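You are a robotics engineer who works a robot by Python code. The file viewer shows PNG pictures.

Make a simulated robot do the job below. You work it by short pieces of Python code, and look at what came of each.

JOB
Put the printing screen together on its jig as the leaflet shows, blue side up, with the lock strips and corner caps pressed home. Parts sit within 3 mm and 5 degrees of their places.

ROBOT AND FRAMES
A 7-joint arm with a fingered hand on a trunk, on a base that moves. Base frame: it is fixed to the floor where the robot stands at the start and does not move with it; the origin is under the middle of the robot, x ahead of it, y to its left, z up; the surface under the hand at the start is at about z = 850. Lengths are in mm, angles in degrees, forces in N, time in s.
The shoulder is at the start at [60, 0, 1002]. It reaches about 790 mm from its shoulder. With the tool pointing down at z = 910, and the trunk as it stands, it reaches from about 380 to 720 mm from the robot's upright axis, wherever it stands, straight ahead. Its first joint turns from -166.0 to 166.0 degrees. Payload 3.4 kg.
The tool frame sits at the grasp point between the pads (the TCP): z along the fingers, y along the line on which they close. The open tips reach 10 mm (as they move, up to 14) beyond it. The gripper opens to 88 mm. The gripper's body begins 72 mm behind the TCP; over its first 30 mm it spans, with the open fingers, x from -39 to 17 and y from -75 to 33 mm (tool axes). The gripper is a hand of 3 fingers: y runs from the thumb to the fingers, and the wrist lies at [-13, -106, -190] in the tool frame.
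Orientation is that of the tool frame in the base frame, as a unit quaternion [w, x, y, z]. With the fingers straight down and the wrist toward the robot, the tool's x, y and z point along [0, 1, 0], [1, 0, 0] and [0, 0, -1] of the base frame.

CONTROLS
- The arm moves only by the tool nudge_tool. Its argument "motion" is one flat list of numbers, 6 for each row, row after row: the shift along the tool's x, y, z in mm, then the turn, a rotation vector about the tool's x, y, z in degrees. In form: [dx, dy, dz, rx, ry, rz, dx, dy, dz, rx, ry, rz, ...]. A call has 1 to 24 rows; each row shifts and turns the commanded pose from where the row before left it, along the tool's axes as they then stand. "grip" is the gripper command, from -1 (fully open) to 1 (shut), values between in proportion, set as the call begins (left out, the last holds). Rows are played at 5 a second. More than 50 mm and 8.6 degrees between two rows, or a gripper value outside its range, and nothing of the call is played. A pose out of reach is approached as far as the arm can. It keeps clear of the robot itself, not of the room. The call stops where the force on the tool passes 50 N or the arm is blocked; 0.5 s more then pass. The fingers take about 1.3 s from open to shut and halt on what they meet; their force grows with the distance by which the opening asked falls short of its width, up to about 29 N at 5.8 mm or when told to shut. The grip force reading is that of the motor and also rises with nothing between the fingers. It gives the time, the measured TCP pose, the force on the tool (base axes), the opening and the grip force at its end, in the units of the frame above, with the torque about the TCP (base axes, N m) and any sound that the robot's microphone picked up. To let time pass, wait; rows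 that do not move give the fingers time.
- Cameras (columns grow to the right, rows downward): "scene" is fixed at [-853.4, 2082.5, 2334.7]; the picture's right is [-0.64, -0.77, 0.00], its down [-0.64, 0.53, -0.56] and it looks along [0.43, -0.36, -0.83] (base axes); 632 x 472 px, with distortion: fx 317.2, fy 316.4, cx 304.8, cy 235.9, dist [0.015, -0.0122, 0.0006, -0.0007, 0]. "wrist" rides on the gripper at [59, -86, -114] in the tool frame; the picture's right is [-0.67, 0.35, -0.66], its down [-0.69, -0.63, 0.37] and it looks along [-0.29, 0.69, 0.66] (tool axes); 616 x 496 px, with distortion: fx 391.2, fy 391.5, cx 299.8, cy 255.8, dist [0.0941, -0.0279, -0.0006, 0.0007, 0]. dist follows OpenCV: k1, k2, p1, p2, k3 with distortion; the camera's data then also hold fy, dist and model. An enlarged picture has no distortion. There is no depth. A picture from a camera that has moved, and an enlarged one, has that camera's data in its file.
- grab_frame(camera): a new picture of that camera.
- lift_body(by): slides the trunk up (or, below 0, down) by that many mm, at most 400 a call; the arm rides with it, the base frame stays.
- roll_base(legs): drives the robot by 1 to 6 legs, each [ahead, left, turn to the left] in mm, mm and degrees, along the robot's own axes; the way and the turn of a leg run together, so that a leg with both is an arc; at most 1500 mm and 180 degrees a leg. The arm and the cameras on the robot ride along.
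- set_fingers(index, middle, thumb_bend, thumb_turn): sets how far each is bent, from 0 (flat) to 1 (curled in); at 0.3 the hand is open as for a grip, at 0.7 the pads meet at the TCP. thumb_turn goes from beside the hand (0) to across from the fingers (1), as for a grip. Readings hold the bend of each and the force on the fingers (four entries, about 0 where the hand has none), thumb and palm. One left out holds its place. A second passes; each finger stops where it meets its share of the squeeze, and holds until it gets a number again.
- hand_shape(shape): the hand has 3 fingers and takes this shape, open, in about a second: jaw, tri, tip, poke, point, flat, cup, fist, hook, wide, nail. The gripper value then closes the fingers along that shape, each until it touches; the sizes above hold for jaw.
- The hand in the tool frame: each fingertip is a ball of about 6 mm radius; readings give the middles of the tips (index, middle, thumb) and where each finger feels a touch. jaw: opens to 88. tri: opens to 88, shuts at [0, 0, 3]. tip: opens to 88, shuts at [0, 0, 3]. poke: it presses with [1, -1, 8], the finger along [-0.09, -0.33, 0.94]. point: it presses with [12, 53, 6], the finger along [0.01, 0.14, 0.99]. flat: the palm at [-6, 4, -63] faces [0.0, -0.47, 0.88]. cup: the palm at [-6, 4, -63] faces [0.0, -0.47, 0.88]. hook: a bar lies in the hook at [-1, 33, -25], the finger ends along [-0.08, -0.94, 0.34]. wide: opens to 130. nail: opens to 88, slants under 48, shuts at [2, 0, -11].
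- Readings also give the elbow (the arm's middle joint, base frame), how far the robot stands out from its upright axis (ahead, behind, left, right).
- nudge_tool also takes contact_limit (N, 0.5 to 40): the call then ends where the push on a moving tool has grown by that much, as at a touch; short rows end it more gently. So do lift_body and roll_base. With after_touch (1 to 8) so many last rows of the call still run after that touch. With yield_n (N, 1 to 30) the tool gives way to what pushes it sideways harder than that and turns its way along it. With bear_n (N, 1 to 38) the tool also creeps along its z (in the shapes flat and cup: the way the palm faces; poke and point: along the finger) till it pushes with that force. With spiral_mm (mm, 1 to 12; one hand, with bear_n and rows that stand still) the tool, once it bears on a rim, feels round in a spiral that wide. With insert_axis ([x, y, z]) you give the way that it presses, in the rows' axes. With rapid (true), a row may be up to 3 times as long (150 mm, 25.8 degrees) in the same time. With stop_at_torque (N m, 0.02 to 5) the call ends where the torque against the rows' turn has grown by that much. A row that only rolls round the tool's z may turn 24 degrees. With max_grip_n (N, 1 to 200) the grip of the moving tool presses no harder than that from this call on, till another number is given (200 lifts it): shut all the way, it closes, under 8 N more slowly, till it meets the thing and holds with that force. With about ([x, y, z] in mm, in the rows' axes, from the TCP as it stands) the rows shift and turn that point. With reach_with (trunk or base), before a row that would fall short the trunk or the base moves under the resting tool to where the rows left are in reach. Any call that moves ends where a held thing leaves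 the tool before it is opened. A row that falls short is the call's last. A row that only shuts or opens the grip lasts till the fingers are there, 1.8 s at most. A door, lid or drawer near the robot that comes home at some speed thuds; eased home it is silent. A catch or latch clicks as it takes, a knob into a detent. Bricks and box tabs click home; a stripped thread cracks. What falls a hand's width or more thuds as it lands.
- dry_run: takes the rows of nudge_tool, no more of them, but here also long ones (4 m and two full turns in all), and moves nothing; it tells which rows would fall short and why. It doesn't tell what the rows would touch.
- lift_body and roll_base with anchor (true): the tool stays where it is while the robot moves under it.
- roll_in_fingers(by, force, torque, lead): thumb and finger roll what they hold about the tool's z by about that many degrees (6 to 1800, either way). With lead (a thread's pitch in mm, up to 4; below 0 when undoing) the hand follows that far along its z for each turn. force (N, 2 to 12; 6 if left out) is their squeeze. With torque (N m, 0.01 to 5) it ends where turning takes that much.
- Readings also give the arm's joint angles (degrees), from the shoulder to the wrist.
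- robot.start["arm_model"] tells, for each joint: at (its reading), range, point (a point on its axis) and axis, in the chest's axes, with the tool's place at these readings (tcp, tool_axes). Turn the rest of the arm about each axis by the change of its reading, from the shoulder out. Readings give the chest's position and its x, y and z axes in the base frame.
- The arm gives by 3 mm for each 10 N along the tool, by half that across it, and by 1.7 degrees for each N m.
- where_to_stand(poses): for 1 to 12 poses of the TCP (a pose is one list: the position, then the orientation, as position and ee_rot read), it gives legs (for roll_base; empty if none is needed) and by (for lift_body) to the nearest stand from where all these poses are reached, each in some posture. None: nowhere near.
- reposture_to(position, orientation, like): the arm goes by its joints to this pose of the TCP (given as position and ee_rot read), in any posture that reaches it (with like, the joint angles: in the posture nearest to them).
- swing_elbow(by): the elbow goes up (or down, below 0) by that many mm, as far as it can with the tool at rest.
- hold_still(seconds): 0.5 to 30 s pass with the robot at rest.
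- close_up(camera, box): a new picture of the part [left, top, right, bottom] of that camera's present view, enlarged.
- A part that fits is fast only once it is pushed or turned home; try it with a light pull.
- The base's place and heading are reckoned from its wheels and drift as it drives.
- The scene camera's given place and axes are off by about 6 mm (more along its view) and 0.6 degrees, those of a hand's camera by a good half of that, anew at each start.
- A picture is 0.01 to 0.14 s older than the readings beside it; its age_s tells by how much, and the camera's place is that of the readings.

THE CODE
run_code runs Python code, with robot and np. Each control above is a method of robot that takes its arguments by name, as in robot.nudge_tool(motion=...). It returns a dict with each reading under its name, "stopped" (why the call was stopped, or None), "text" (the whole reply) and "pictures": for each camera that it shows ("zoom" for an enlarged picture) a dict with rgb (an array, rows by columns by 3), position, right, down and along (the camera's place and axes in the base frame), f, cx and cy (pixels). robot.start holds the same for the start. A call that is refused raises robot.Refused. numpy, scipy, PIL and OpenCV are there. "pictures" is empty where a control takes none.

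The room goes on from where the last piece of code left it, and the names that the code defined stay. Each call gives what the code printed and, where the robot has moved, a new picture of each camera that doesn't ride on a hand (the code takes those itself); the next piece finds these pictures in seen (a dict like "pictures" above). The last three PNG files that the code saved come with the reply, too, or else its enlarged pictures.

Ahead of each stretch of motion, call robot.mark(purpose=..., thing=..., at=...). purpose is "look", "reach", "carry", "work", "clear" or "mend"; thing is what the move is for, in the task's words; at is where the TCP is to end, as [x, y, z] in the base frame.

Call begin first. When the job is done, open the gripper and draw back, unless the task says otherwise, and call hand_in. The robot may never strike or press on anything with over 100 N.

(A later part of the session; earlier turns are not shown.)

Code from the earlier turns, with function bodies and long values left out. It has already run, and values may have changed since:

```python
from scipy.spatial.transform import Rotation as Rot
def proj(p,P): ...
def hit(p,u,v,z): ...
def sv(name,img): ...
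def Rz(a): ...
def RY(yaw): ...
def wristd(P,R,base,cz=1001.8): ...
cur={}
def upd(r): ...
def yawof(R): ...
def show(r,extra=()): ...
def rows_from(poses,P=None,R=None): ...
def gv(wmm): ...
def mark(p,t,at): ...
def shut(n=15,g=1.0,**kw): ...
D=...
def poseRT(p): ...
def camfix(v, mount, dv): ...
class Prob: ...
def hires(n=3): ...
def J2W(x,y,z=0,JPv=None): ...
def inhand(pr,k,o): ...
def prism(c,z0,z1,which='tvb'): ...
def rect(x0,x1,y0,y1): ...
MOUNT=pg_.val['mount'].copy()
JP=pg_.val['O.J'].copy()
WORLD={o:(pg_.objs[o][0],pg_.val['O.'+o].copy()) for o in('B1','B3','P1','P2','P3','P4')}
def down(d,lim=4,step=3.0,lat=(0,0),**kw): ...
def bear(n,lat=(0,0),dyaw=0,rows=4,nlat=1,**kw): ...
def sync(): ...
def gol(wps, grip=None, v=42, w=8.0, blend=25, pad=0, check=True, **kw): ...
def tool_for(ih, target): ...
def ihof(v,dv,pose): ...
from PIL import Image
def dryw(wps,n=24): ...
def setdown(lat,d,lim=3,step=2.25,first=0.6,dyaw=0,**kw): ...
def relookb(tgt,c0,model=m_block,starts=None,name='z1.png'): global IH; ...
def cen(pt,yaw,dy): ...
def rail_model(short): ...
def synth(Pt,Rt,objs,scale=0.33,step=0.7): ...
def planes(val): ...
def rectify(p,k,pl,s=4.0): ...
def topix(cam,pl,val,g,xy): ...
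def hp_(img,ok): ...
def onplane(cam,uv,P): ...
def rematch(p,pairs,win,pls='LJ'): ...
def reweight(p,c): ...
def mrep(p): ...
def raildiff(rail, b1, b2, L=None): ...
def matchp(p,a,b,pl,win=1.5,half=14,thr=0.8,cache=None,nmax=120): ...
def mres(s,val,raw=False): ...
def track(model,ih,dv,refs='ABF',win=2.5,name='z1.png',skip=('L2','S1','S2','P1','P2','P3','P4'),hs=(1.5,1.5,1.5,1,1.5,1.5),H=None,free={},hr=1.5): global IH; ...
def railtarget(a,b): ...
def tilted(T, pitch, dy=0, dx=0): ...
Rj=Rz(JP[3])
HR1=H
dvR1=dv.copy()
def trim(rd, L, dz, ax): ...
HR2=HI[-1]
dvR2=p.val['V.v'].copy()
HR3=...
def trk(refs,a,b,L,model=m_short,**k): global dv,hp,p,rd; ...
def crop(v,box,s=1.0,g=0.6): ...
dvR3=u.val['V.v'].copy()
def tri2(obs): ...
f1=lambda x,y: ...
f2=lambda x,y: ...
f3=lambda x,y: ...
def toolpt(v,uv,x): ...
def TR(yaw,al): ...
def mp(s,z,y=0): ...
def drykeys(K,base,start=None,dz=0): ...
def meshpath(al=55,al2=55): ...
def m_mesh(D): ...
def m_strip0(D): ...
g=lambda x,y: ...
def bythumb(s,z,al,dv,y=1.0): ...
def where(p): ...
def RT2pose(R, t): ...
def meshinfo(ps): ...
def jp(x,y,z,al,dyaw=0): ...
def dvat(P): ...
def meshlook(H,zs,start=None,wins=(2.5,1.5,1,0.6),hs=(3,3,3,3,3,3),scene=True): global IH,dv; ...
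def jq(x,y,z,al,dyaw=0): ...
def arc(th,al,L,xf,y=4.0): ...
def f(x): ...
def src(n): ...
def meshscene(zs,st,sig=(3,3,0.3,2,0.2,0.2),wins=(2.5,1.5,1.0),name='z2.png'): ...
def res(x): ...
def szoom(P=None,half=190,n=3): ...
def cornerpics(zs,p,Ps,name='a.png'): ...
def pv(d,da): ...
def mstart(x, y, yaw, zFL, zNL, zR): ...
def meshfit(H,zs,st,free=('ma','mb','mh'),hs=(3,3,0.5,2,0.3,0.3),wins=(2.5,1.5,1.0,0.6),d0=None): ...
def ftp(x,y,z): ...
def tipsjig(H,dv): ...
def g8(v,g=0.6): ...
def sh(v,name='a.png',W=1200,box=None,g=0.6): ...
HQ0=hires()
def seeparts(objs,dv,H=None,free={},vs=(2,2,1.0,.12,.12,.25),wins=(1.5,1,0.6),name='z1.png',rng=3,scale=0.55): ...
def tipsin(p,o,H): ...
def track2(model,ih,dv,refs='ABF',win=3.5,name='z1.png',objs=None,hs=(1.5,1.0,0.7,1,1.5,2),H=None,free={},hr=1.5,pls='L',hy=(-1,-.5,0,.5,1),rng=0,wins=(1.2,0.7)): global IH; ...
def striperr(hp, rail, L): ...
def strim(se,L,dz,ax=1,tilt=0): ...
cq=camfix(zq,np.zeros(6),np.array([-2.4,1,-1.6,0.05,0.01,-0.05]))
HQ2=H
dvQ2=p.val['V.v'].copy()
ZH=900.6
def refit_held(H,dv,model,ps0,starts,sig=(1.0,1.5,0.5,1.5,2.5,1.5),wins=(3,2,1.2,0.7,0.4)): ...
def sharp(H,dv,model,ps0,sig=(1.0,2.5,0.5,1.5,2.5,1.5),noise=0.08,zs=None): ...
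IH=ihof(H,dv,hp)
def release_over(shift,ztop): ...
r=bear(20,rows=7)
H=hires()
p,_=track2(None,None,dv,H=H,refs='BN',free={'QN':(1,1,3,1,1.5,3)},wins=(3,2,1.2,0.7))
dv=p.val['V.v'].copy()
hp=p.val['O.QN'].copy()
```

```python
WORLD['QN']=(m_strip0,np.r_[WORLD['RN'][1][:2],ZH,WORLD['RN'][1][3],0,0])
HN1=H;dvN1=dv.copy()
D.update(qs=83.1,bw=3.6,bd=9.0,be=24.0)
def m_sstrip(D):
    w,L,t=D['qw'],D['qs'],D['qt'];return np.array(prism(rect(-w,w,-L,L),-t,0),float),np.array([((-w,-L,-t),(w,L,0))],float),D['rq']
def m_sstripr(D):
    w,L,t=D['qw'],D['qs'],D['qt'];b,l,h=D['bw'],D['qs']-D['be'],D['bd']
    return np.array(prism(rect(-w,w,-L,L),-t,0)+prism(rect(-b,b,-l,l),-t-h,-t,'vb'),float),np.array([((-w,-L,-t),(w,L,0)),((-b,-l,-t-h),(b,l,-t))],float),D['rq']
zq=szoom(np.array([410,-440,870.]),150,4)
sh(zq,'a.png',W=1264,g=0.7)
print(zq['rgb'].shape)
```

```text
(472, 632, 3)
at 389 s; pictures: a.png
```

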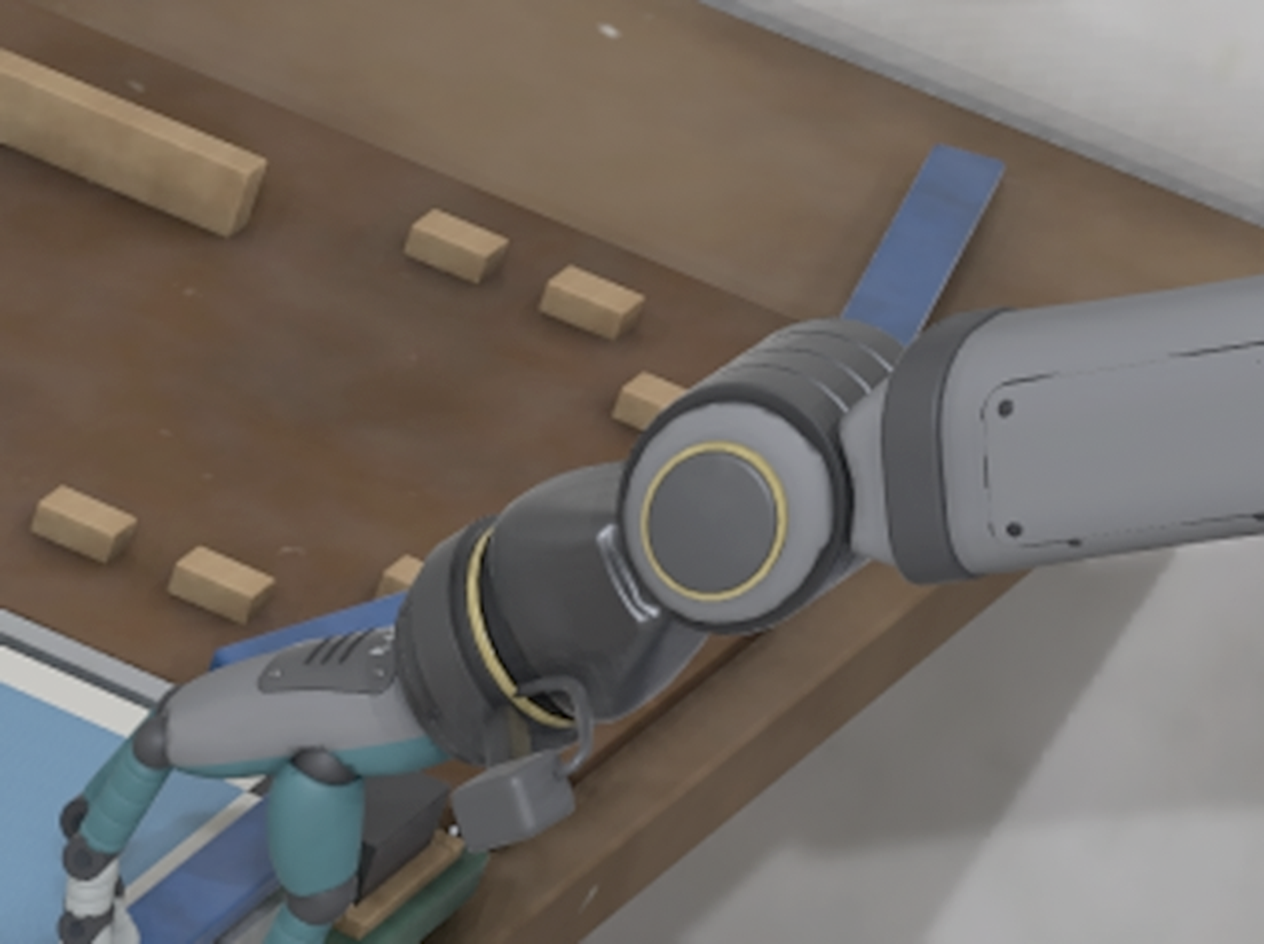

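```python
def multi(views,objs,wins=(4,3,2,1.2,0.7),dims=None,noise=0.5):
    p=Prob()
    for k,(v,d,s) in views.items():
        p.view(k,v,s);p.val['V.'+k]=np.array(d,float);p.pri['V.'+k]=np.array(d,float)
    for o,(m,ps,s,vs) in objs.items():p.obj(o,m,ps,sig=s,views=vs)
    if dims:p.dims(dims,1.5)
    p.solve(wins,noise=noise);p.report(('V.','O.','D.'));return p
s1=(0.3,0.3,0.2,.08,.08,.08);s2=(0.7,0.7,0.5,.1,.1,.1)
VW=dict(r1=(HR1,dvR1,s1),r2=(HR2,dvR2,s1),r3=(HR3,dvR3,s1),a=(HQ0,[2.26,6.08,-0.34,0.05,-0.02,0.56],s2),q=(HQ2,dvQ2,s2),n=(HN1,dvN1,s1),s=(cq,np.zeros(6),(1,1,0.1,.01,.01,.01)))
# hand-picked corners for a start
from scipy.optimize import least_squares
def pnp(obs,st,zpri=None):
    def res(x):
        R,t=poseRT(x);e=[]
        for c,X,uv,sc in obs:
            P=R@np.array(X,float)+t;d=(P-c['position'])@c['along'];e+=list((proj(c,P)[0]-np.array(uv)*sc)*d/c['f'])
        return np.r_[e,(x-st)/np.array([30,30,10,20,15,15])]
    s=least_squares(res,st);print(s.x.round(1),res(s.x).round(1));return s.x
c3=camfix(HR3,MOUNT,np.array(dvR3,float));cn=camfix(HN1,MOUNT,dvN1);c2=camfix(HR2,MOUNT,np.array(dvR2,float))
L=83.1;w_=12.1
obs=[(cq,(w_,L,0),(411,648),1/1.9),(cq,(-w_,L,0),(439,680),1/1.9),(cq,(w_,-L,0),(746,547),1/1.9),(cq,(-w_,-L,0),(774,572),1/1.9),
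     (c3,(w_,L,0),(541,609),1848/1200),(c3,(-w_,L,-8),(570,674),1848/1200),(cn,(w_,L,0),(877,752),1/0.6)]
sa=pnp(obs,np.array([392,-334,876,-13.7,0,0.]))
obs=[(cq,(w_,L,0),(878,410),1/1.9),(cq,(-w_,L,0),(926,425),1/1.9),(cq,(w_,-L,0),(958,267),1/1.9),(cq,(-w_,-L,0),(1006,280),1/1.9)]
k=160/700
obs+=[(c2,X,(1260+u*k,220+v*k),1) for X,(u,v) in [((w_,-L,0),(203,97)),((w_,-L,-8),(132,150)),((w_,L,0),(432,965)),((-w_,L,0),(560,1135)),((-w_,L,-8),(478,1185)),((-w_,-L,0),(312,255))]]
sb=pnp(obs,np.array([425,-605,870,20,0,0.]))
```

```text
[ 391.5 -326.7  874.4  -15.3   -0.7    2.9] [-0.9  1.   2.6 -0.8 -1.8 -0.3  2.3  0.4  1.  -0.4 -2.2  0.3  0.2 -1.3 -0.   0.2 -0.2 -0.1 -0.   0.2]
[ 426.5 -613.6  870.8   21.8    6.     0.1] [-2.1 -0.   1.5  0.8 -0.9 -0.6  2.   0.7 -0.7 -0.7 -0.5 -1.  -0.2 -1.3  0.9  0.7  0.4  0.7  0.2  0.8  0.1 -0.3  0.1  0.1  0.4  0. ]
at 389 s; pictures: none, as the robot has not moved
```

```python
VW['s']=(cq,np.zeros(6),(1.5,1.5,0.1,.01,.01,.01))
p=multi(VW,{'SA':(m_sstripr,sa,(3,3,3,2,3,6),['r3','a','q','n','s']),'SB':(m_sstripr,sb,(3,3,3,2,3,6),['r1','r2','r3','s'])},dims=('qs','bd','be','bw'),wins=(3,2.5,2,1.5,1.2,0.8),noise=0.3)
a=[p.draw('n',crop=(p.val['O.SA'][:3],90),scale=1.0),p.draw('r3',crop=(p.val['O.SA'][:3]+[10,60,0],50),scale=1.0),p.draw('r2',crop=(p.val['O.SB'][:3],80),scale=2.5),p.draw('a',scale=0.4)]
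def tile(a,name,W=600):
    a=[np.array(Image.fromarray(np.asarray(x)).resize((W,int(W*0.85)))) for x in a]
    while len(a)%2:a.append(a[0]*0)
    Image.fromarray(np.concatenate([np.concatenate(a[i:i+2],1) for i in range(0,len(a),2)],0)).save(name)
tile(a,'a.png');sv('z2.png',p.draw('s',scale=1.9,step=5))
```

```text
V.r1 [-1.21  2.75  0.02 -0.04 -0.05  0.1 ] +- [0.27 0.28 0.18 0.04 0.07 0.05]
V.r2 [-0.68  3.2   0.52  0.02  0.   -0.04] +- [0.27 0.29 0.18 0.04 0.07 0.05]
V.r3 [-0.71  3.2   0.26  0.01  0.05  0.07] +- [0.25 0.25 0.18 0.03 0.07 0.05]
V.a [ 2.22  6.09 -0.34  0.05 -0.02  0.58] +- [0.33 0.68 0.49 0.1  0.1  0.09]
V.q [2.45 5.77 0.1  0.01 0.   0.58] +- [0.33 0.68 0.5  0.1  0.1  0.1 ]
V.n [-1.55  4.9   0.21  0.08 -0.09  0.5 ] +- [0.28 0.27 0.19 0.06 0.07 0.07]
V.s [-0.54 -1.06 -0.01  0.    0.   -0.  ] +- [0.38 0.42 0.1  0.01 0.01 0.01]
O.SA [ 390.46 -326.5   875.62  -15.18   -2.06   -2.32] +- [0.23 0.41 0.32 0.11 0.11 0.22]
O.SB [ 426.98 -614.42  870.5    22.43    4.56    2.51] +- [0.29 0.63 0.38 0.04 0.05 0.12]
D.qs [83.74] +- [0.18]
D.bd [7.14] +- [0.1]
D.be [23.41] +- [0.43]
D.bw [4.31] +- [0.17]
r1/SB:209,0.06 r2/SB:208,0.05 r3/SA:39,0.03 r3/SB:194,0.06 a/SA:23,0.01 q/SA:8,0.01 n/SA:64,0.04 s/SA:207,0.10 s/SB:148,0.15
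at 389 s; pictures: a.png, z2.png
```

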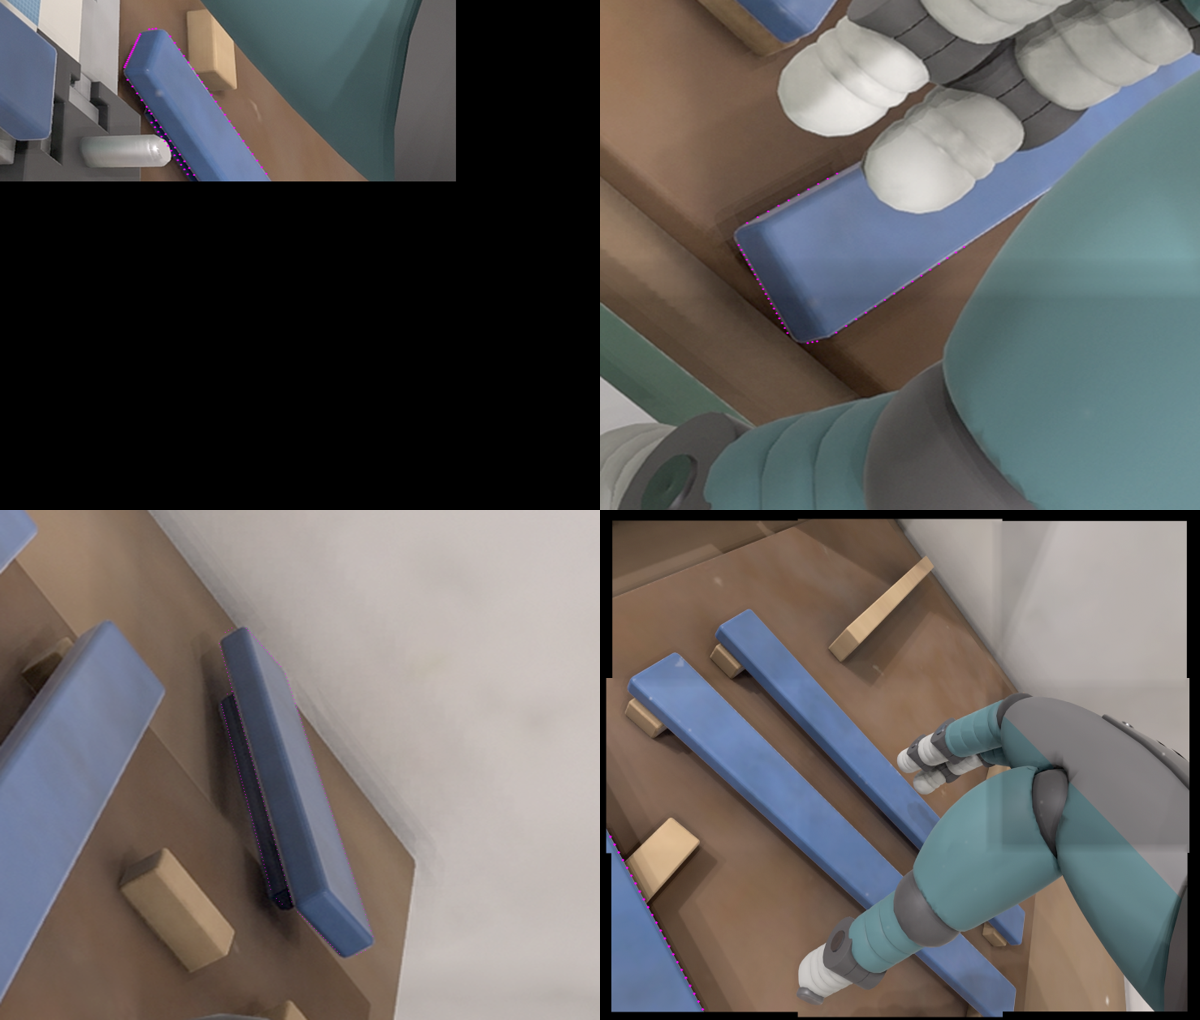

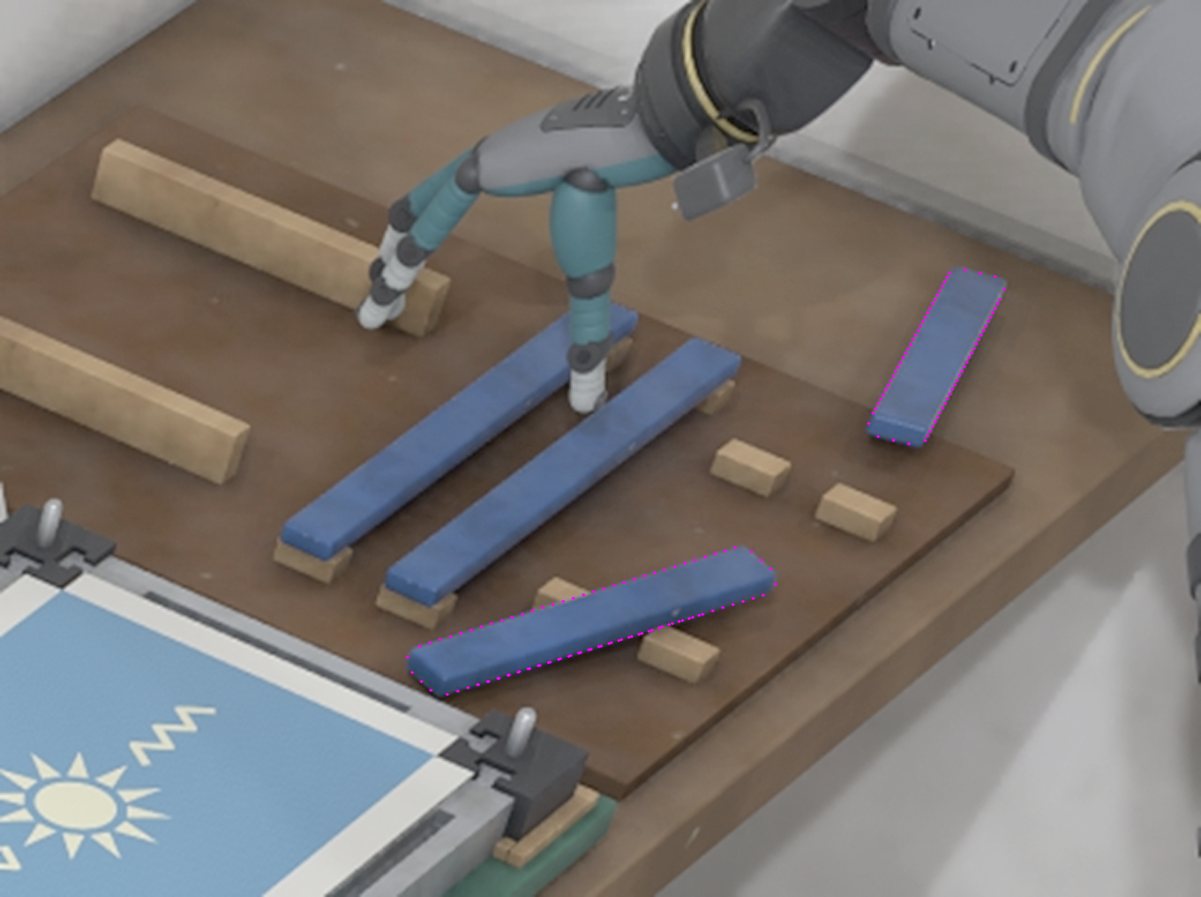

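```python
D['qs']=83.3;D['bd']=8.5;D['be']=23.5;D['bw']=3.7
WORLD['SA']=(m_sstrip,p.val['O.SA'].copy());WORLD['SB']=(m_sstrip,p.val['O.SB'].copy())
def grasp_pose(ps,dq,c=0.0,dz=0.0,ox=1.7,flip=False):
    R,t=poseRT(ps);Rt_=R@RY(180 if flip else 0);P=t+R@[0,c,dz]+Rt_@[ox,0,0]
    return P-dq[:3],Rz(-dq[5])@Rt_
dq=np.array([1.5,5.5,0.1,0,0,0.55])
Pq,Rq=grasp_pose(WORLD['SA'][1],dq,c=13,dz=12)
P0=cur['P'].copy();print(Pq,yawof(Rq))
mark('reach','short lock strip',Pq-[0,0,12])
W=[(P0+[0,0,10],RY(7)),(P0+[8,-25,27],RY(5)),(np.array([372,-255,938.]),Rq),(Pq+[0,0,22],Rq),(Pq,Rq)]
r=gol(W,grip=gv(34),v=42,w=5,blend=16)
H=hires();HSA=H
p=multi(dict(v=(H,dq,(1.5,1.5,0.7,.12,.12,.15)),n=VW['n'],r3=VW['r3'],s=VW['s']),{'SA':(m_sstrip,WORLD['SA'][1],(1,1,1,1,1.5,2),None)},wins=(3,2,1.2,0.7),noise=0.3)
sv('z1.png',p.draw('v',scale=0.6));print(tipsin(p,'SA',H))
```

```text
[ 392.33 -317.39  887.15] -15.694779667752924
t 391.8 P [392.5, -316.6, 886.9] yaw -15.58 tilt [-2.12 -2.33] F [-0.7, 0.3, -0.1] T [0.02, -0.01, -0.02] w 34.4 gf 0.1 stop: None
   | joints allow a turn about the tool's z of: [0.0, 0.0]
   aim [ 392.33 -317.39  887.15] rows 10 joints [33.8, 8.2, 11.1, 117.2, 12.0, 15.5, -20.1]
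V.v [ 0.85  5.73 -0.2   0.13 -0.1   0.52] +- [0.33 0.37 0.34 0.1  0.12 0.09]
V.n [-1.57  4.89  0.15  0.11 -0.05  0.5 ] +- [0.28 0.27 0.19 0.06 0.07 0.07]
V.r3 [-0.67  3.27  0.2   0.01  0.05  0.02] +- [0.27 0.26 0.19 0.08 0.08 0.08]
V.s [-0.85 -0.64 -0.   -0.    0.    0.  ] +- [0.41 0.47 0.1  0.01 0.01 0.01]
O.SA [ 390.24 -326.06  875.65  -15.43   -2.22   -1.9 ] +- [0.29 0.37 0.31 0.07 0.08 0.2 ]
v/SA:110,0.09 n/SA:51,0.04 r3/SA:39,0.04 s/SA:147,0.09
[[ 22.3  19.9   8.9]
 [ 22.9   5.9   7.9]
 [-25.   14.8   8.1]]
at 392 s; pictures: scene, z1.png
```

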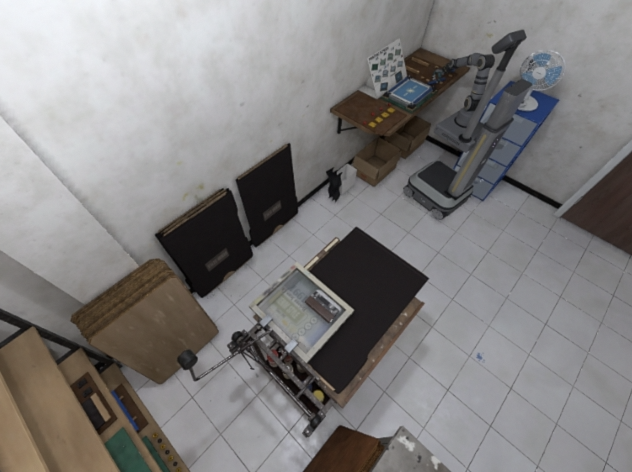

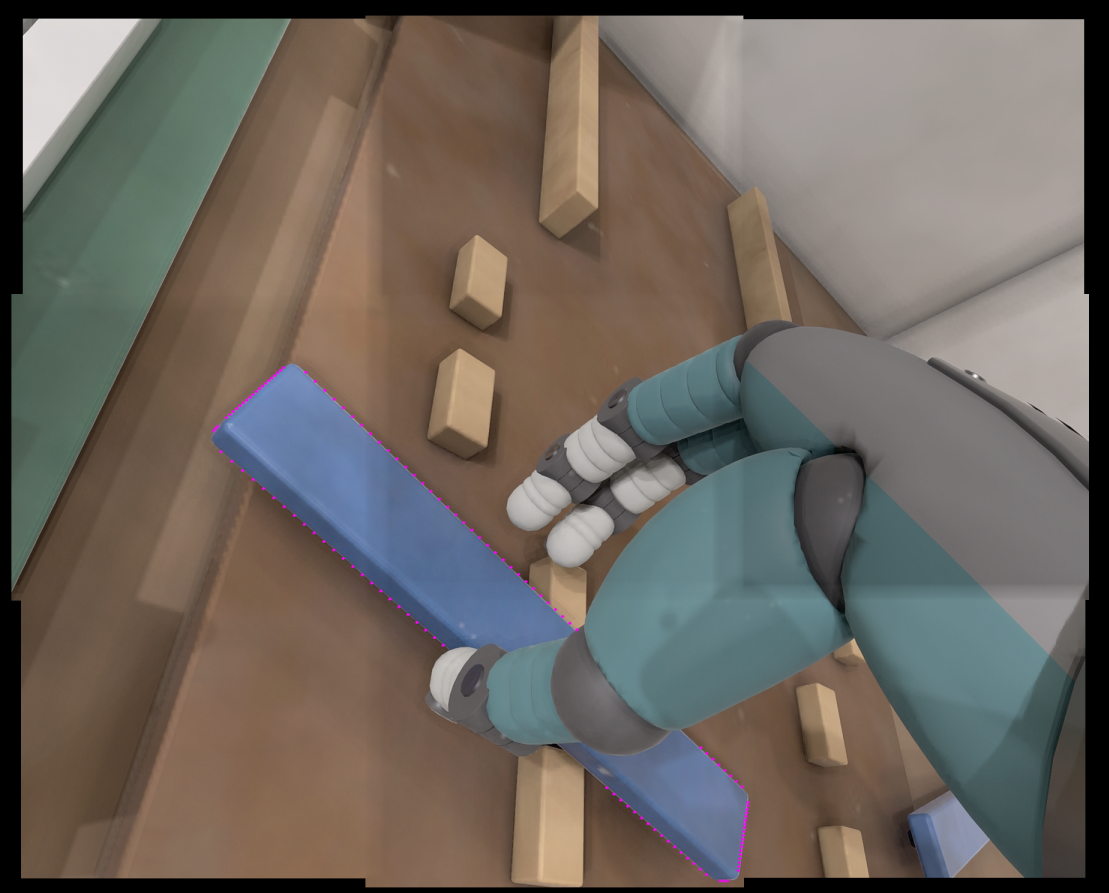

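```python
dv=p.val['V.v'].copy();WORLD['SA']=(m_sstrip,p.val['O.SA'].copy())
cv_=camfix(H,MOUNT,dv);R,t=poseRT(WORLD['SA'][1])
for uv in [(551,560),(587,567),(585,625),(549,600),(530,565),(549,750),(583,768),(583,884),(545,884)]:
    print(uv,((hit(cv_,uv[0]/0.6,uv[1]/0.6,868.5)-t)@R).round(1))
sh(H,'a.png',W=900,box=(820,850,1060,1100))
```

```text
(551, 560) [29.4  1.2 -8.4]
(587, 567) [ 37.7 -10.7  -9.1]
(585, 625) [ 21.4 -16.8  -8.5]
(549, 600) [18.7 -3.1 -8. ]
(530, 565) [22.7  6.5 -7.9]
(549, 750) [-14.5 -19.   -7.1]
(583, 768) [-12.  -30.4  -7.5]
(583, 884) [-34.1 -40.   -6.9]
(545, 884) [-39.3 -29.5  -6.3]
at 392 s; pictures: a.png
```

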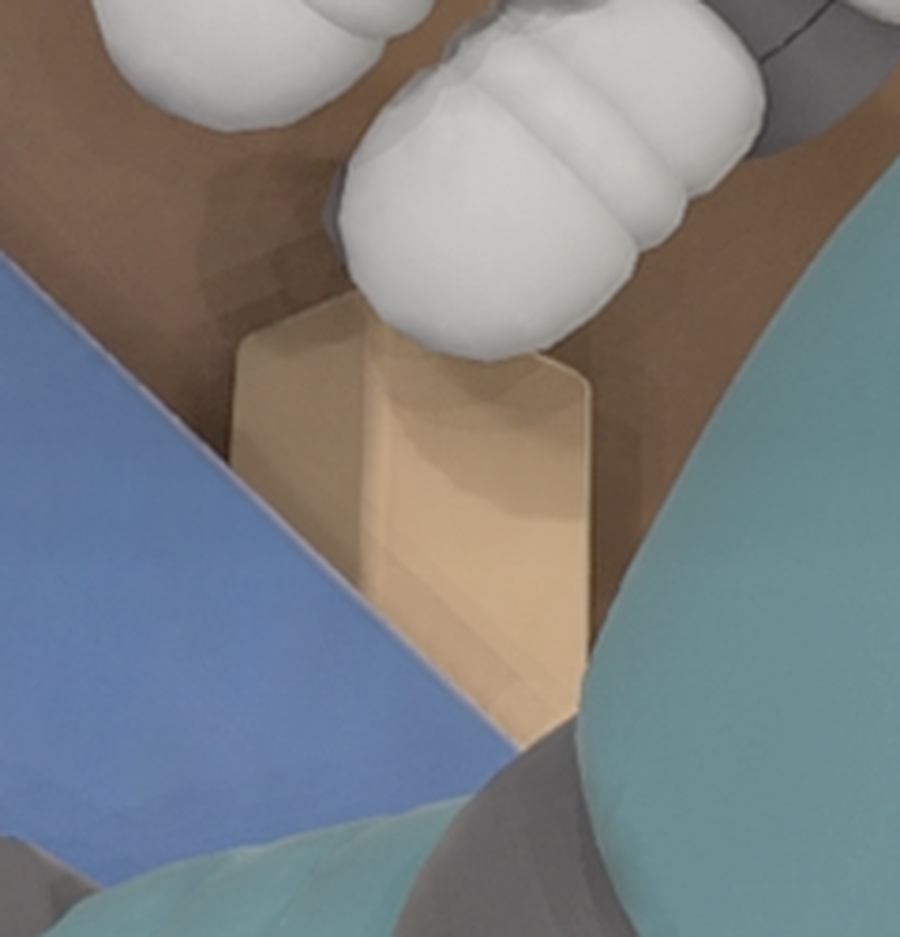

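```python
r=upd(robot.nudge_tool(motion=[1.2,0.7,3.9,0,0,0,0,0,3.9,0,0,0,0,0,3.8,0,0,0],contact_limit=4));show(r)
p,H=seeparts(['SA'],dv,vs=(1.2,1.2,1,.12,.12,.12),rng=0,name=None);tp=tipsin(p,'SA',H);print(tp);dv=p.val['V.v'].copy()
if r['stopped'] is None and -4.5<tp[:,2].mean()<-1.8:
    r=shut(16)
    p,H=seeparts(['SA'],dv,free={'SA':(1.5,1.5,0.5,2,2,3)},vs=(0.3,0.3,0.3,.1,.1,.1),rng=0,wins=(3,2,1.5,1,0.6));print(tipsin(p,'SA',H))
    IH=inhand(p,'v','SA')
```

```text
t 392.9 P [393.4, -316.7, 876.0] yaw -15.58 tilt [-2.12 -2.33] F [0.1, 0.3, -0.4] T [0.03, -0.03, 0.04] w 34.4 gf 0.0 stop: None
   | joints allow a turn about the tool's z of: [0.0, 0.0]
V.v [ 0.76  5.38 -0.58  0.14 -0.12  0.56] +- [0.2  0.14 0.24 0.1  0.12 0.09]
v/SA:99,0.07
[[ 22.7  19.7  -2.1]
 [ 23.2   5.7  -3.1]
 [-24.6  14.6  -3. ]]
t 394.2 P [393.5, -316.6, 875.7] yaw -15.75 tilt [-2.05 -2.42] F [0.0, 0.4, -0.3] T [-0.01, -0.01, 0.04] w 18.8 gf 16.2 stop: None
   | mean force: [0.02, 0.15, 0.17]
   | finger forces: [10.2, 4.7, 0.1, 0.0, 15.0, 0.1]
   | fingertips: [[5.2, 15.3, 2.9], [-9.0, 16.0, 2.6], [-0.3, -15.9, 1.9]]
   | touch: [[5.2, 11.7, 3.3], [-9.3, 11.5, 2.8], [0.3, -11.7, 2.3]]
   | joints allow a turn about the tool's z of: [0.0, 0.0]
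V.v [ 0.76  5.39 -0.63  0.14 -0.13  0.56] +- [0.29 0.29 0.28 0.1  0.1  0.1 ]
O.SA [ 390.42 -326.28  875.79  -16.37   -1.32   -0.09] +- [0.43 0.32 0.4  0.29 0.49 0.76]
v/SA:92,0.03
[[ 14.6  21.1  -2.3]
 [ 15.6   6.9  -2. ]
 [-16.5  15.   -2.7]]
at 394 s; pictures: scene, z1.png
```

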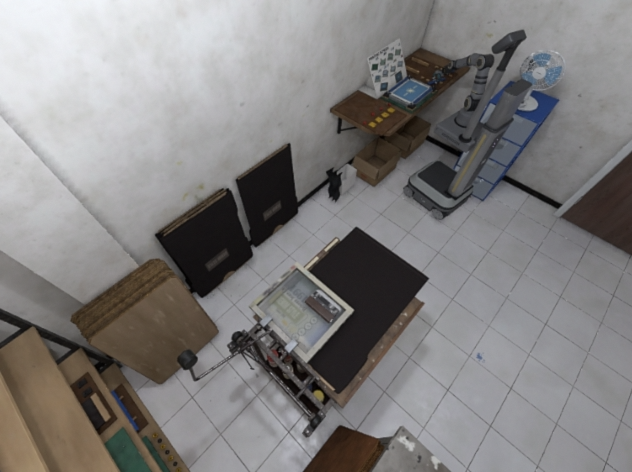

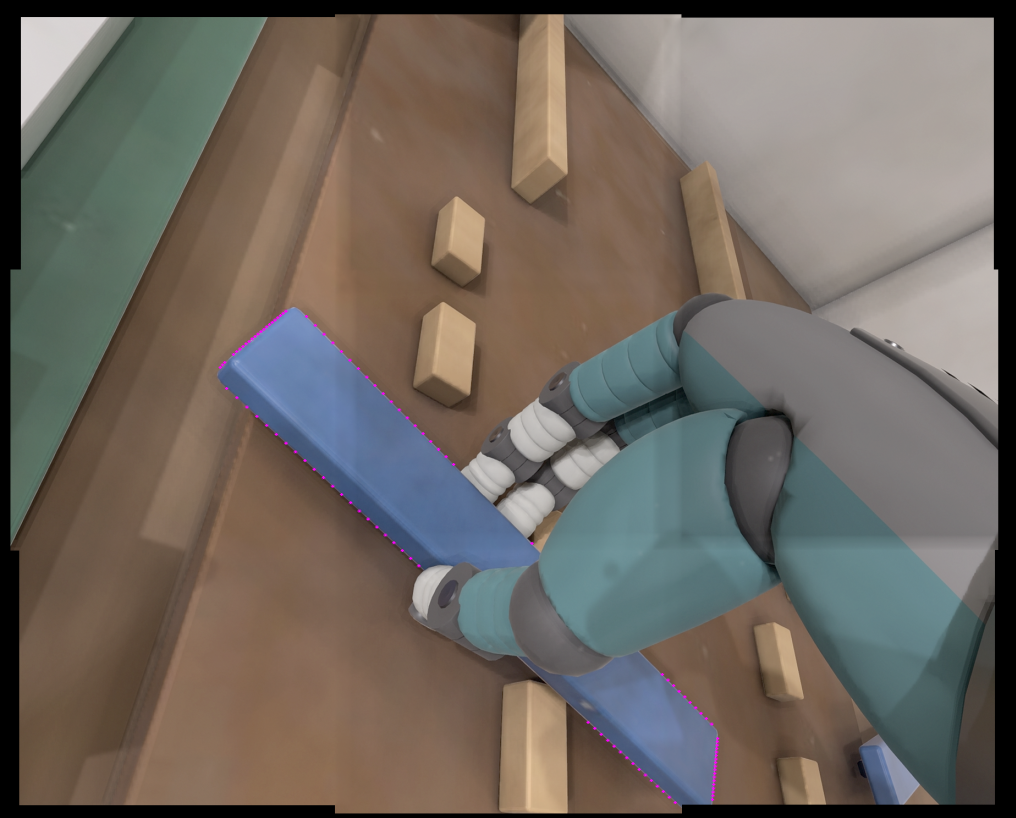

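```python
del WORLD['SA']
tg=np.r_[WORLD['RR'][1][:2],915.5,WORLD['RR'][1][3]]
Pt,Rt=tool_for(IH,tg)
dj=np.array([0.0,5.2,0.2,0,0,0.45])
Pt=Pt-dj[:3];Rt=Rz(-dj[5])@Rt
Pc,Rc=sync();print(Pt,yawof(Rt),wristd(Pt,Rt,(-90,-149,-1.6),970))
mark('carry','short lock strip',Pt)
W=[(Pc+[0,0,30],Rc),(np.array([402,-300,946.]),Rz(-12)@Rc),(Pt+[-3,-20,32],Rt),(Pt,Rt)]
r=gol(W,v=36,w=8,blend=16)
print(r['fingertips'],r['finger forces'])
H=hires();HSA2=H;sh(H,'a.png')
```

```text
[ 459.29 -181.47  915.18] -82.06734043389287 485.07159646596983
t 397.3 P [457.8, -180.7, 916.0] yaw -82.31 tilt [-2.74 -0.3 ] F [0.7, -1.2, -0.3] T [-0.02, 0.0, 0.02] w 17.0 gf 16.2 stop: None
   | touch: [[6.5, 11.0, 3.1], [-9.4, 10.3, 3.1], [-0.2, -12.5, 3.3]]
   | joints allow a turn about the tool's z of: [40.0, -190.0]
   aim [ 459.29 -181.47  915.18] rows 12 joints [-4.9, 31.9, 8.8, 78.1, -45.5, 78.0, 106.4]
[[6.0, 14.4, 3.0], [-9.0, 16.0, 2.6], [-0.3, -15.9, 1.9]] [10.6, 5.7, 0.1, 0.0, 16.2, 0.0]
at 397 s; pictures: scene, a.png
```

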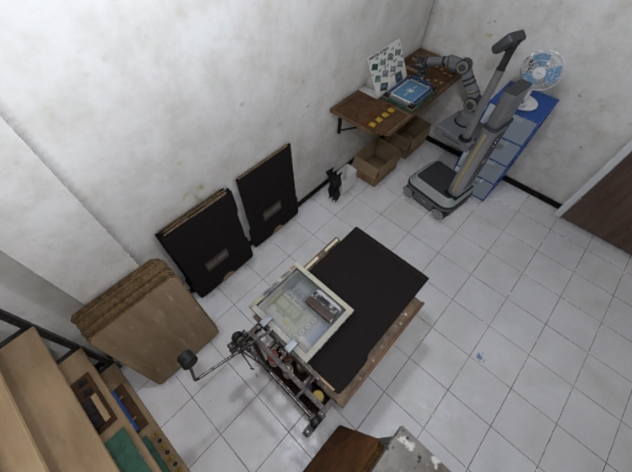

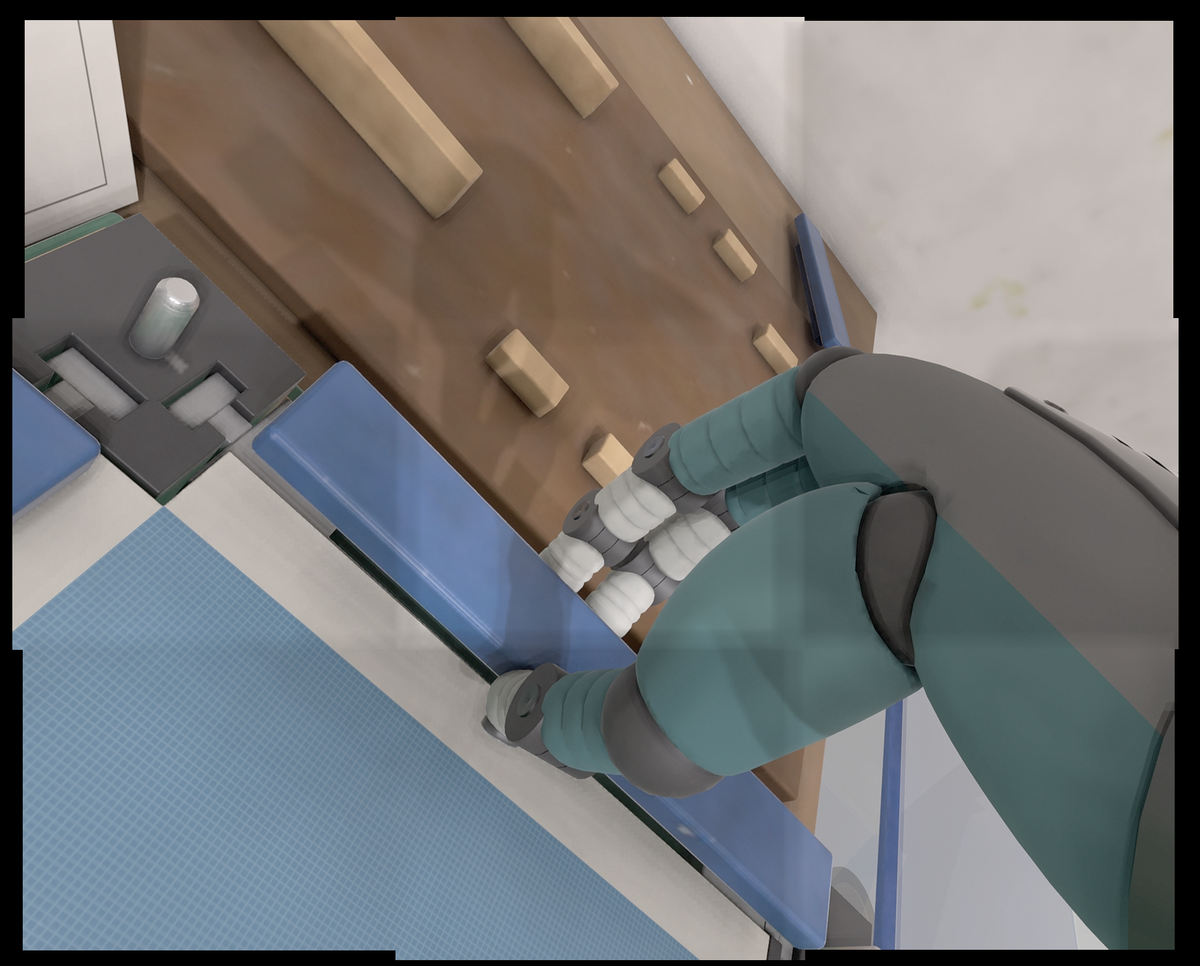

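```python
def stereo(H,dv,model,hp,P,sig=(1.5,1.5,1.0,1.5,2.5,2),half=130,objs=None):
    zs=szoom(P,half,3)
    u=Prob();u.view('s',zs,(5,5,5,.01,.01,.01));u.val['V.s'][:3]=[-2.4,1,-1.6]
    for k,(m,ps) in WORLD.items():
        if np.abs(Rz(-JP[3])@(ps[:3]-JP[:3]))[1]<190:u.obj(k,m,ps,sig=0)
    u.obj('held',model,hp,sig=0);u.objs['held']=(lambda D_:(np.zeros((0,4,3)),)+model(D_)[1:],None,None)
    u.solve((3,2,1))
    w=Prob();w.view('s',zs,0);w.val['V.s']=u.val['V.s'].copy();w.view('v',H,0);w.val['V.v']=np.array(dv,float);w.obj('held',model,hp,sig=sig)
    w.solve((2.5,1.5,1.0,0.7),noise=0.2);w.report(('O.',));sv('z2.png',w.draw('s',scale=1.7,step=5));return w
p,hp=track2(m_sstrip,IH,dj,H=H,refs='',rng=3,hs=(1.5,1.5,0.7,1.5,2,2),wins=(2.5,1.5,1,0.7))
dv=p.val['V.v'].copy();se=striperr(hp,'RR',60)
w=stereo(H,dv,m_sstrip,hp,J2W(0,-150,45));striperr(w.val['O.held'],'RR',60);print(tipsin(w,'held',H))
```

```text
coarse [-1.5  -1.25  0.  ]
V.v [ 1.52  6.56  0.34 -0.02  0.03  0.46] +- [0.09 0.12 0.17 0.11 0.06 0.06]
O.held [ 444.46 -175.49  916.59  -83.17   -1.37   -0.45] +- [0.26 0.49 0.62 0.67 1.19 0.72]
v/J:13,0.06 v/NR:12,0.03 v/FR:123,0.03 v/RR:56,0.14 v/M:114,0.09 v/QF:14,0.22 v/held:70,0.05
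ends (jig x,y, height over home) [[1.03, 2.52, 16.29], [1.04, 3.47, 15.7]]
O.held [ 444.06 -176.09  916.08  -81.36   -2.57   -2.83] +- [0.05 0.07 0.05 0.06 0.14 0.05]
s/held:142,0.11 v/held:90,0.17
ends (jig x,y, height over home) [[1.04, 3.57, 18.04], [1.17, 0.6, 12.99]]
[[ 14.9  21.2  -3.7]
 [ 16.4   6.2  -2.7]
 [-15.4  15.2  -2.2]]
at 397 s; pictures: z1.png, z2.png
```

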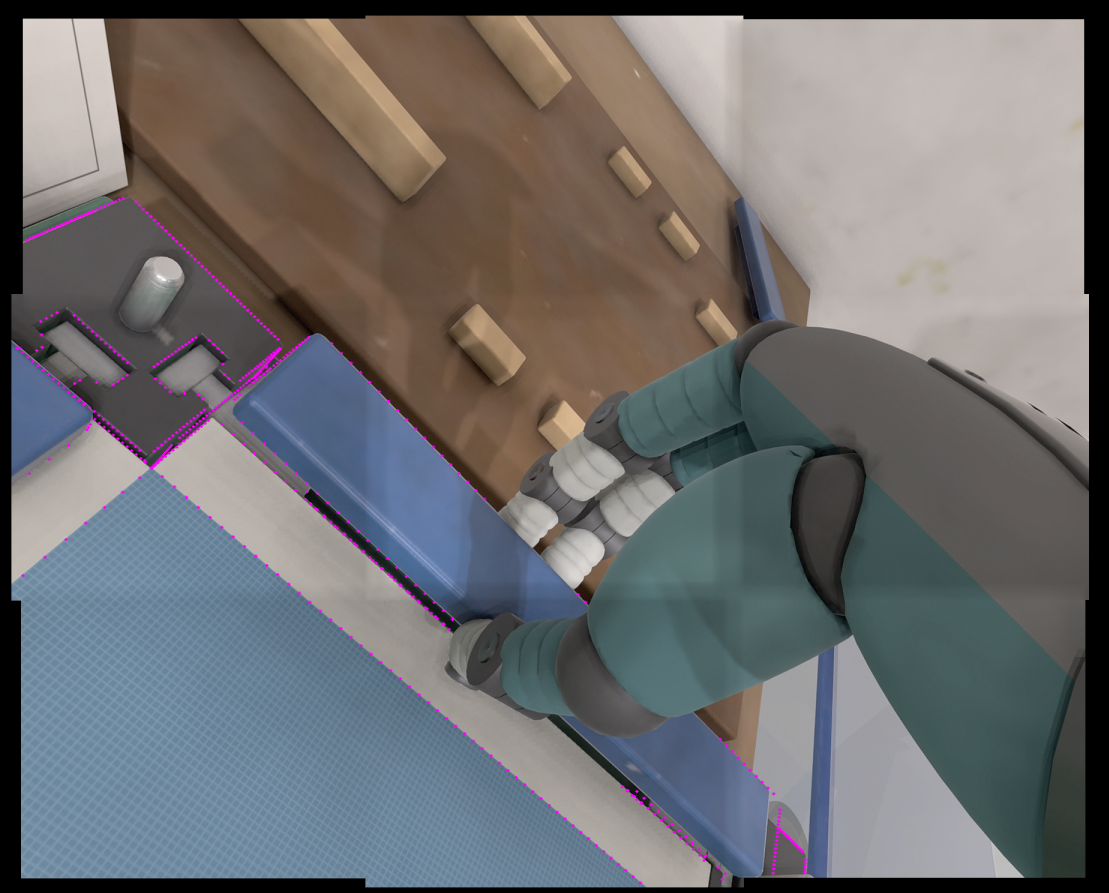

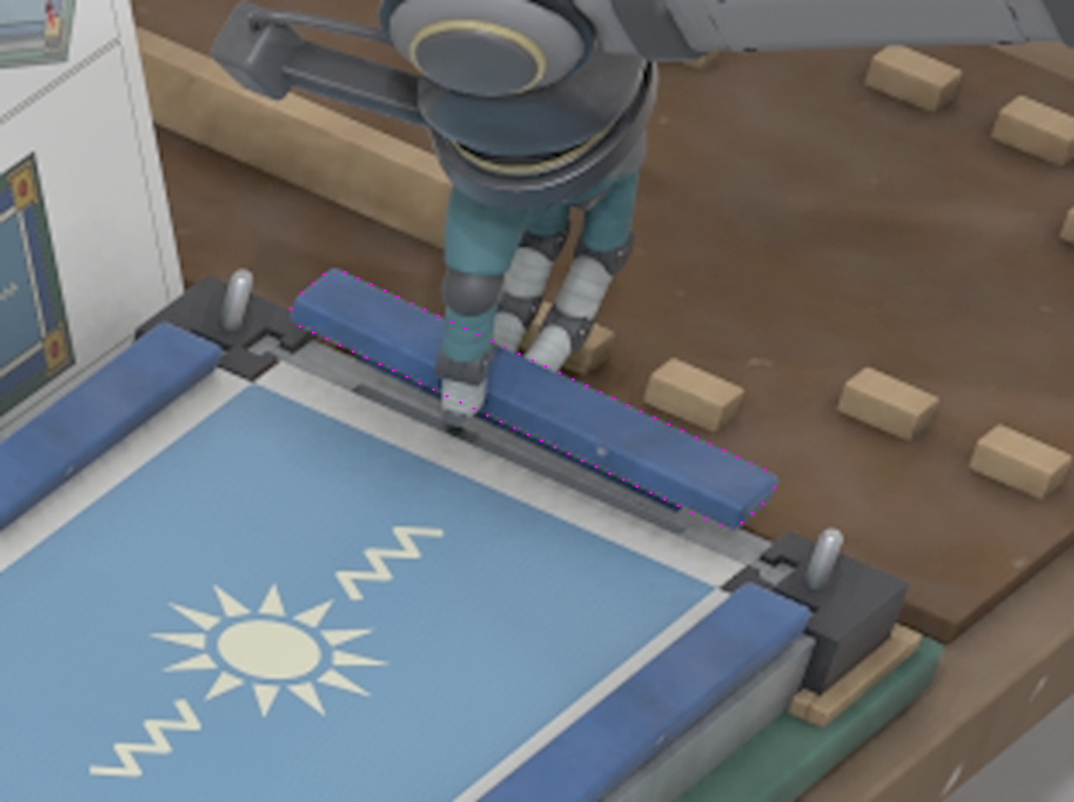

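```python
q=sharp(H,dv,m_sstrip,w.val['O.held']);striperr(q.val['O.held'],'RR',60);print(tipsin(q,'held',H));sv('z1.png',q.draw('v',scale=0.6))
```

```text
O.held [ 444.01 -175.92  916.79  -80.62    1.51   -2.65] +- [0.03 0.09 0.12 0.07 0.19 0.06]
v/held:91,0.05
ends (jig x,y, height over home) [[1.05, 5.42, 19.21], [1.27, 1.1, 13.21]]
[[ 15.6  21.   -3.5]
 [ 16.8   6.   -2.2]
 [-14.8  15.3  -4.1]]
at 397 s; pictures: z1.png
```

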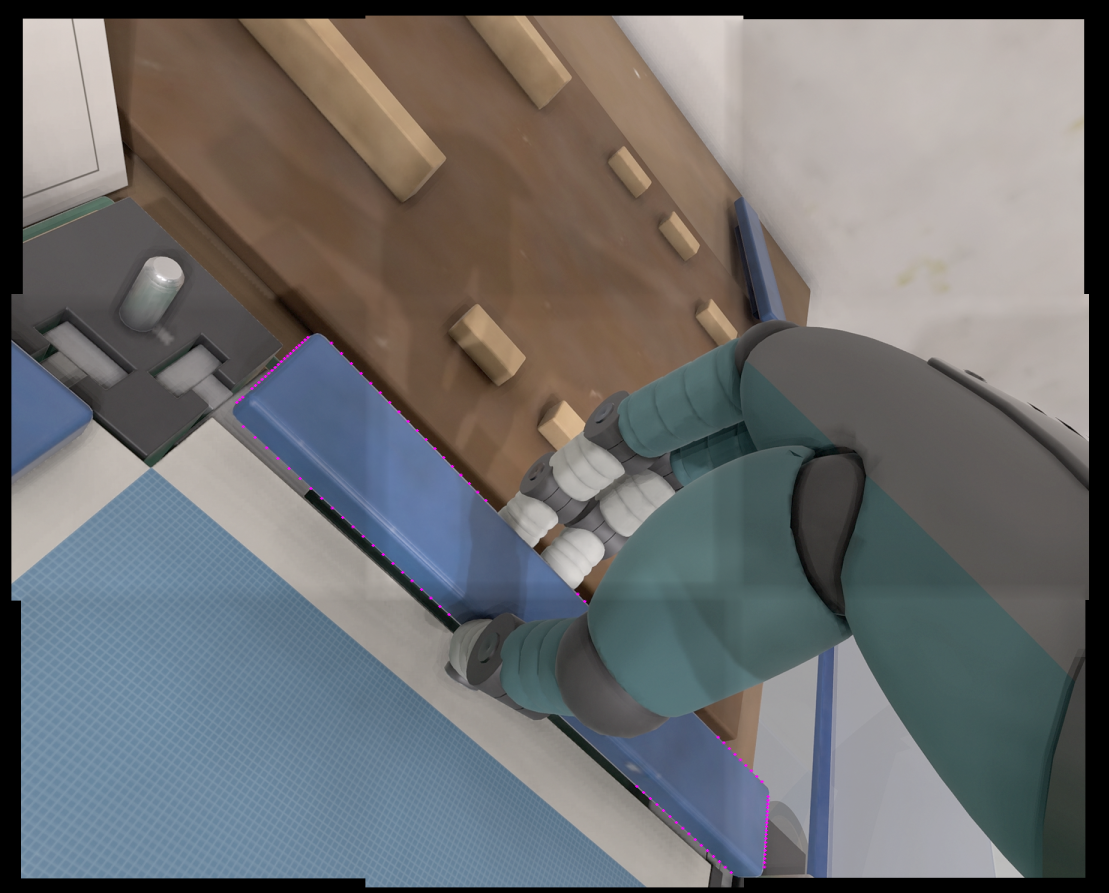

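```python
def strim2(hp,dv,rail,h,roll=0.0,ex=(0,0)):
    # bring the held strip's axis over the groove at height h over home; its roll is corrected by the share given
    R,t=poseRT(hp);Rr,tr=poseRT(WORLD[rail][1]);ay=Rr[:,1]*np.sign(Rr[:,1]@R[:,1])
    c=np.cross(R[:,1],ay);dR=Rot.from_rotvec(c/np.linalg.norm(c)*np.arcsin(np.linalg.norm(c))).as_matrix()
    z2=dR@R[:,2];rl=np.cross(z2,[0,0,1])@ay;dR=Rot.from_rotvec(ay*rl*roll).as_matrix()@dR
    foot=t+R@[0,0,-14];tgt=np.r_[tr[:2],ZH+h-14]+Rj@[ex[0],ex[1],0];O=cur['P']+dv[:3]
    dP=tgt+dR@(O-foot)-O;Pc,Rc=sync();print('trim',dP.round(2),Rot.from_matrix(dR).as_rotvec(degrees=True).round(2))
    R2=dR@Rc;Rh=Rot.from_rotvec(0.6*Rot.from_matrix(dR).as_rotvec()).as_matrix()@Rc
    m=rows_from([(Pc+dP*[0.6,0.6,0.4],Rh),(Pc+dP,R2)],Pc,Rc)+[0.0]*6
    r=upd(robot.nudge_tool(motion=m));show(r);return r
hp=0.75*w.val['O.held']+0.25*q.val['O.held'];IH=ihof(H,dv,hp);striperr(hp,'RR',60)
mark('carry','short lock strip',cur['P']+[-1,-2,-12])
r=strim2(hp,dv,'RR',11.0,roll=0.5)
H=hires()
p,hp=track2(m_sstrip,IH,dv,H=H,refs='',rng=2,hr=0,hs=(1,1,0.5,1,1,1.5),wins=(2,1.2,0.7))
dv=p.val['V.v'].copy();se=striperr(hp,'RR',60)
w=stereo(H,dv,m_sstrip,hp,J2W(0,-150,45));striperr(w.val['O.held'],'RR',60);print(tipsin(w,'held',H))
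```

```text
ends (jig x,y, height over home) [[1.04, 4.04, 18.31], [1.19, 0.73, 13.05]]
trim [-0.11 -3.06 -5.34] [ 0.63  2.63 -1.56]
t 398.1 P [460.4, -183.9, 910.7] yaw -83.66 tilt [-1.84  2.19] F [-0.2, 0.5, 0.0] T [0.0, -0.02, 0.01] w 17.0 gf 16.5 stop: None
   | touch: [[6.3, 10.8, 3.1], [-8.6, 10.9, 2.9], [0.8, -13.2, 2.8]]
   | joints allow a turn about the tool's z of: [40.0, -190.0]
coarse [ 1.25 -1.25  0.  ]
V.v [ 0.33  7.76  0.36 -0.03  0.01  0.5 ] +- [0.08 0.12 0.18 0.11 0.07 0.06]
O.held [ 444.93 -177.62  911.25  -82.74   -0.15   -0.04] +- [0.18 0.29 0.37 0.25 0.71 0.27]
v/J:14,0.27 v/NR:21,0.07 v/FR:131,0.06 v/RF:1,0.23 v/RR:52,0.19 v/M:105,0.10 v/QF:10,0.20 v/held:90,0.06
ends (jig x,y, height over home) [[1.17, 1.11, 10.67], [1.17, 1.16, 10.64]]
O.held [ 444.87 -177.46  911.05  -82.52   -1.83   -0.46] +- [0.05 0.07 0.05 0.06 0.13 0.05]
s/held:142,0.07 v/held:91,0.06
ends (jig x,y, height over home) [[1.18, 1.08, 10.69], [1.18, 0.67, 10.22]]
[[ 15.2  21.2  -3.5]
 [ 16.6   6.2  -2.5]
 [-15.2  15.4  -2. ]]
at 398 s; pictures: scene, z1.png, z2.png
```

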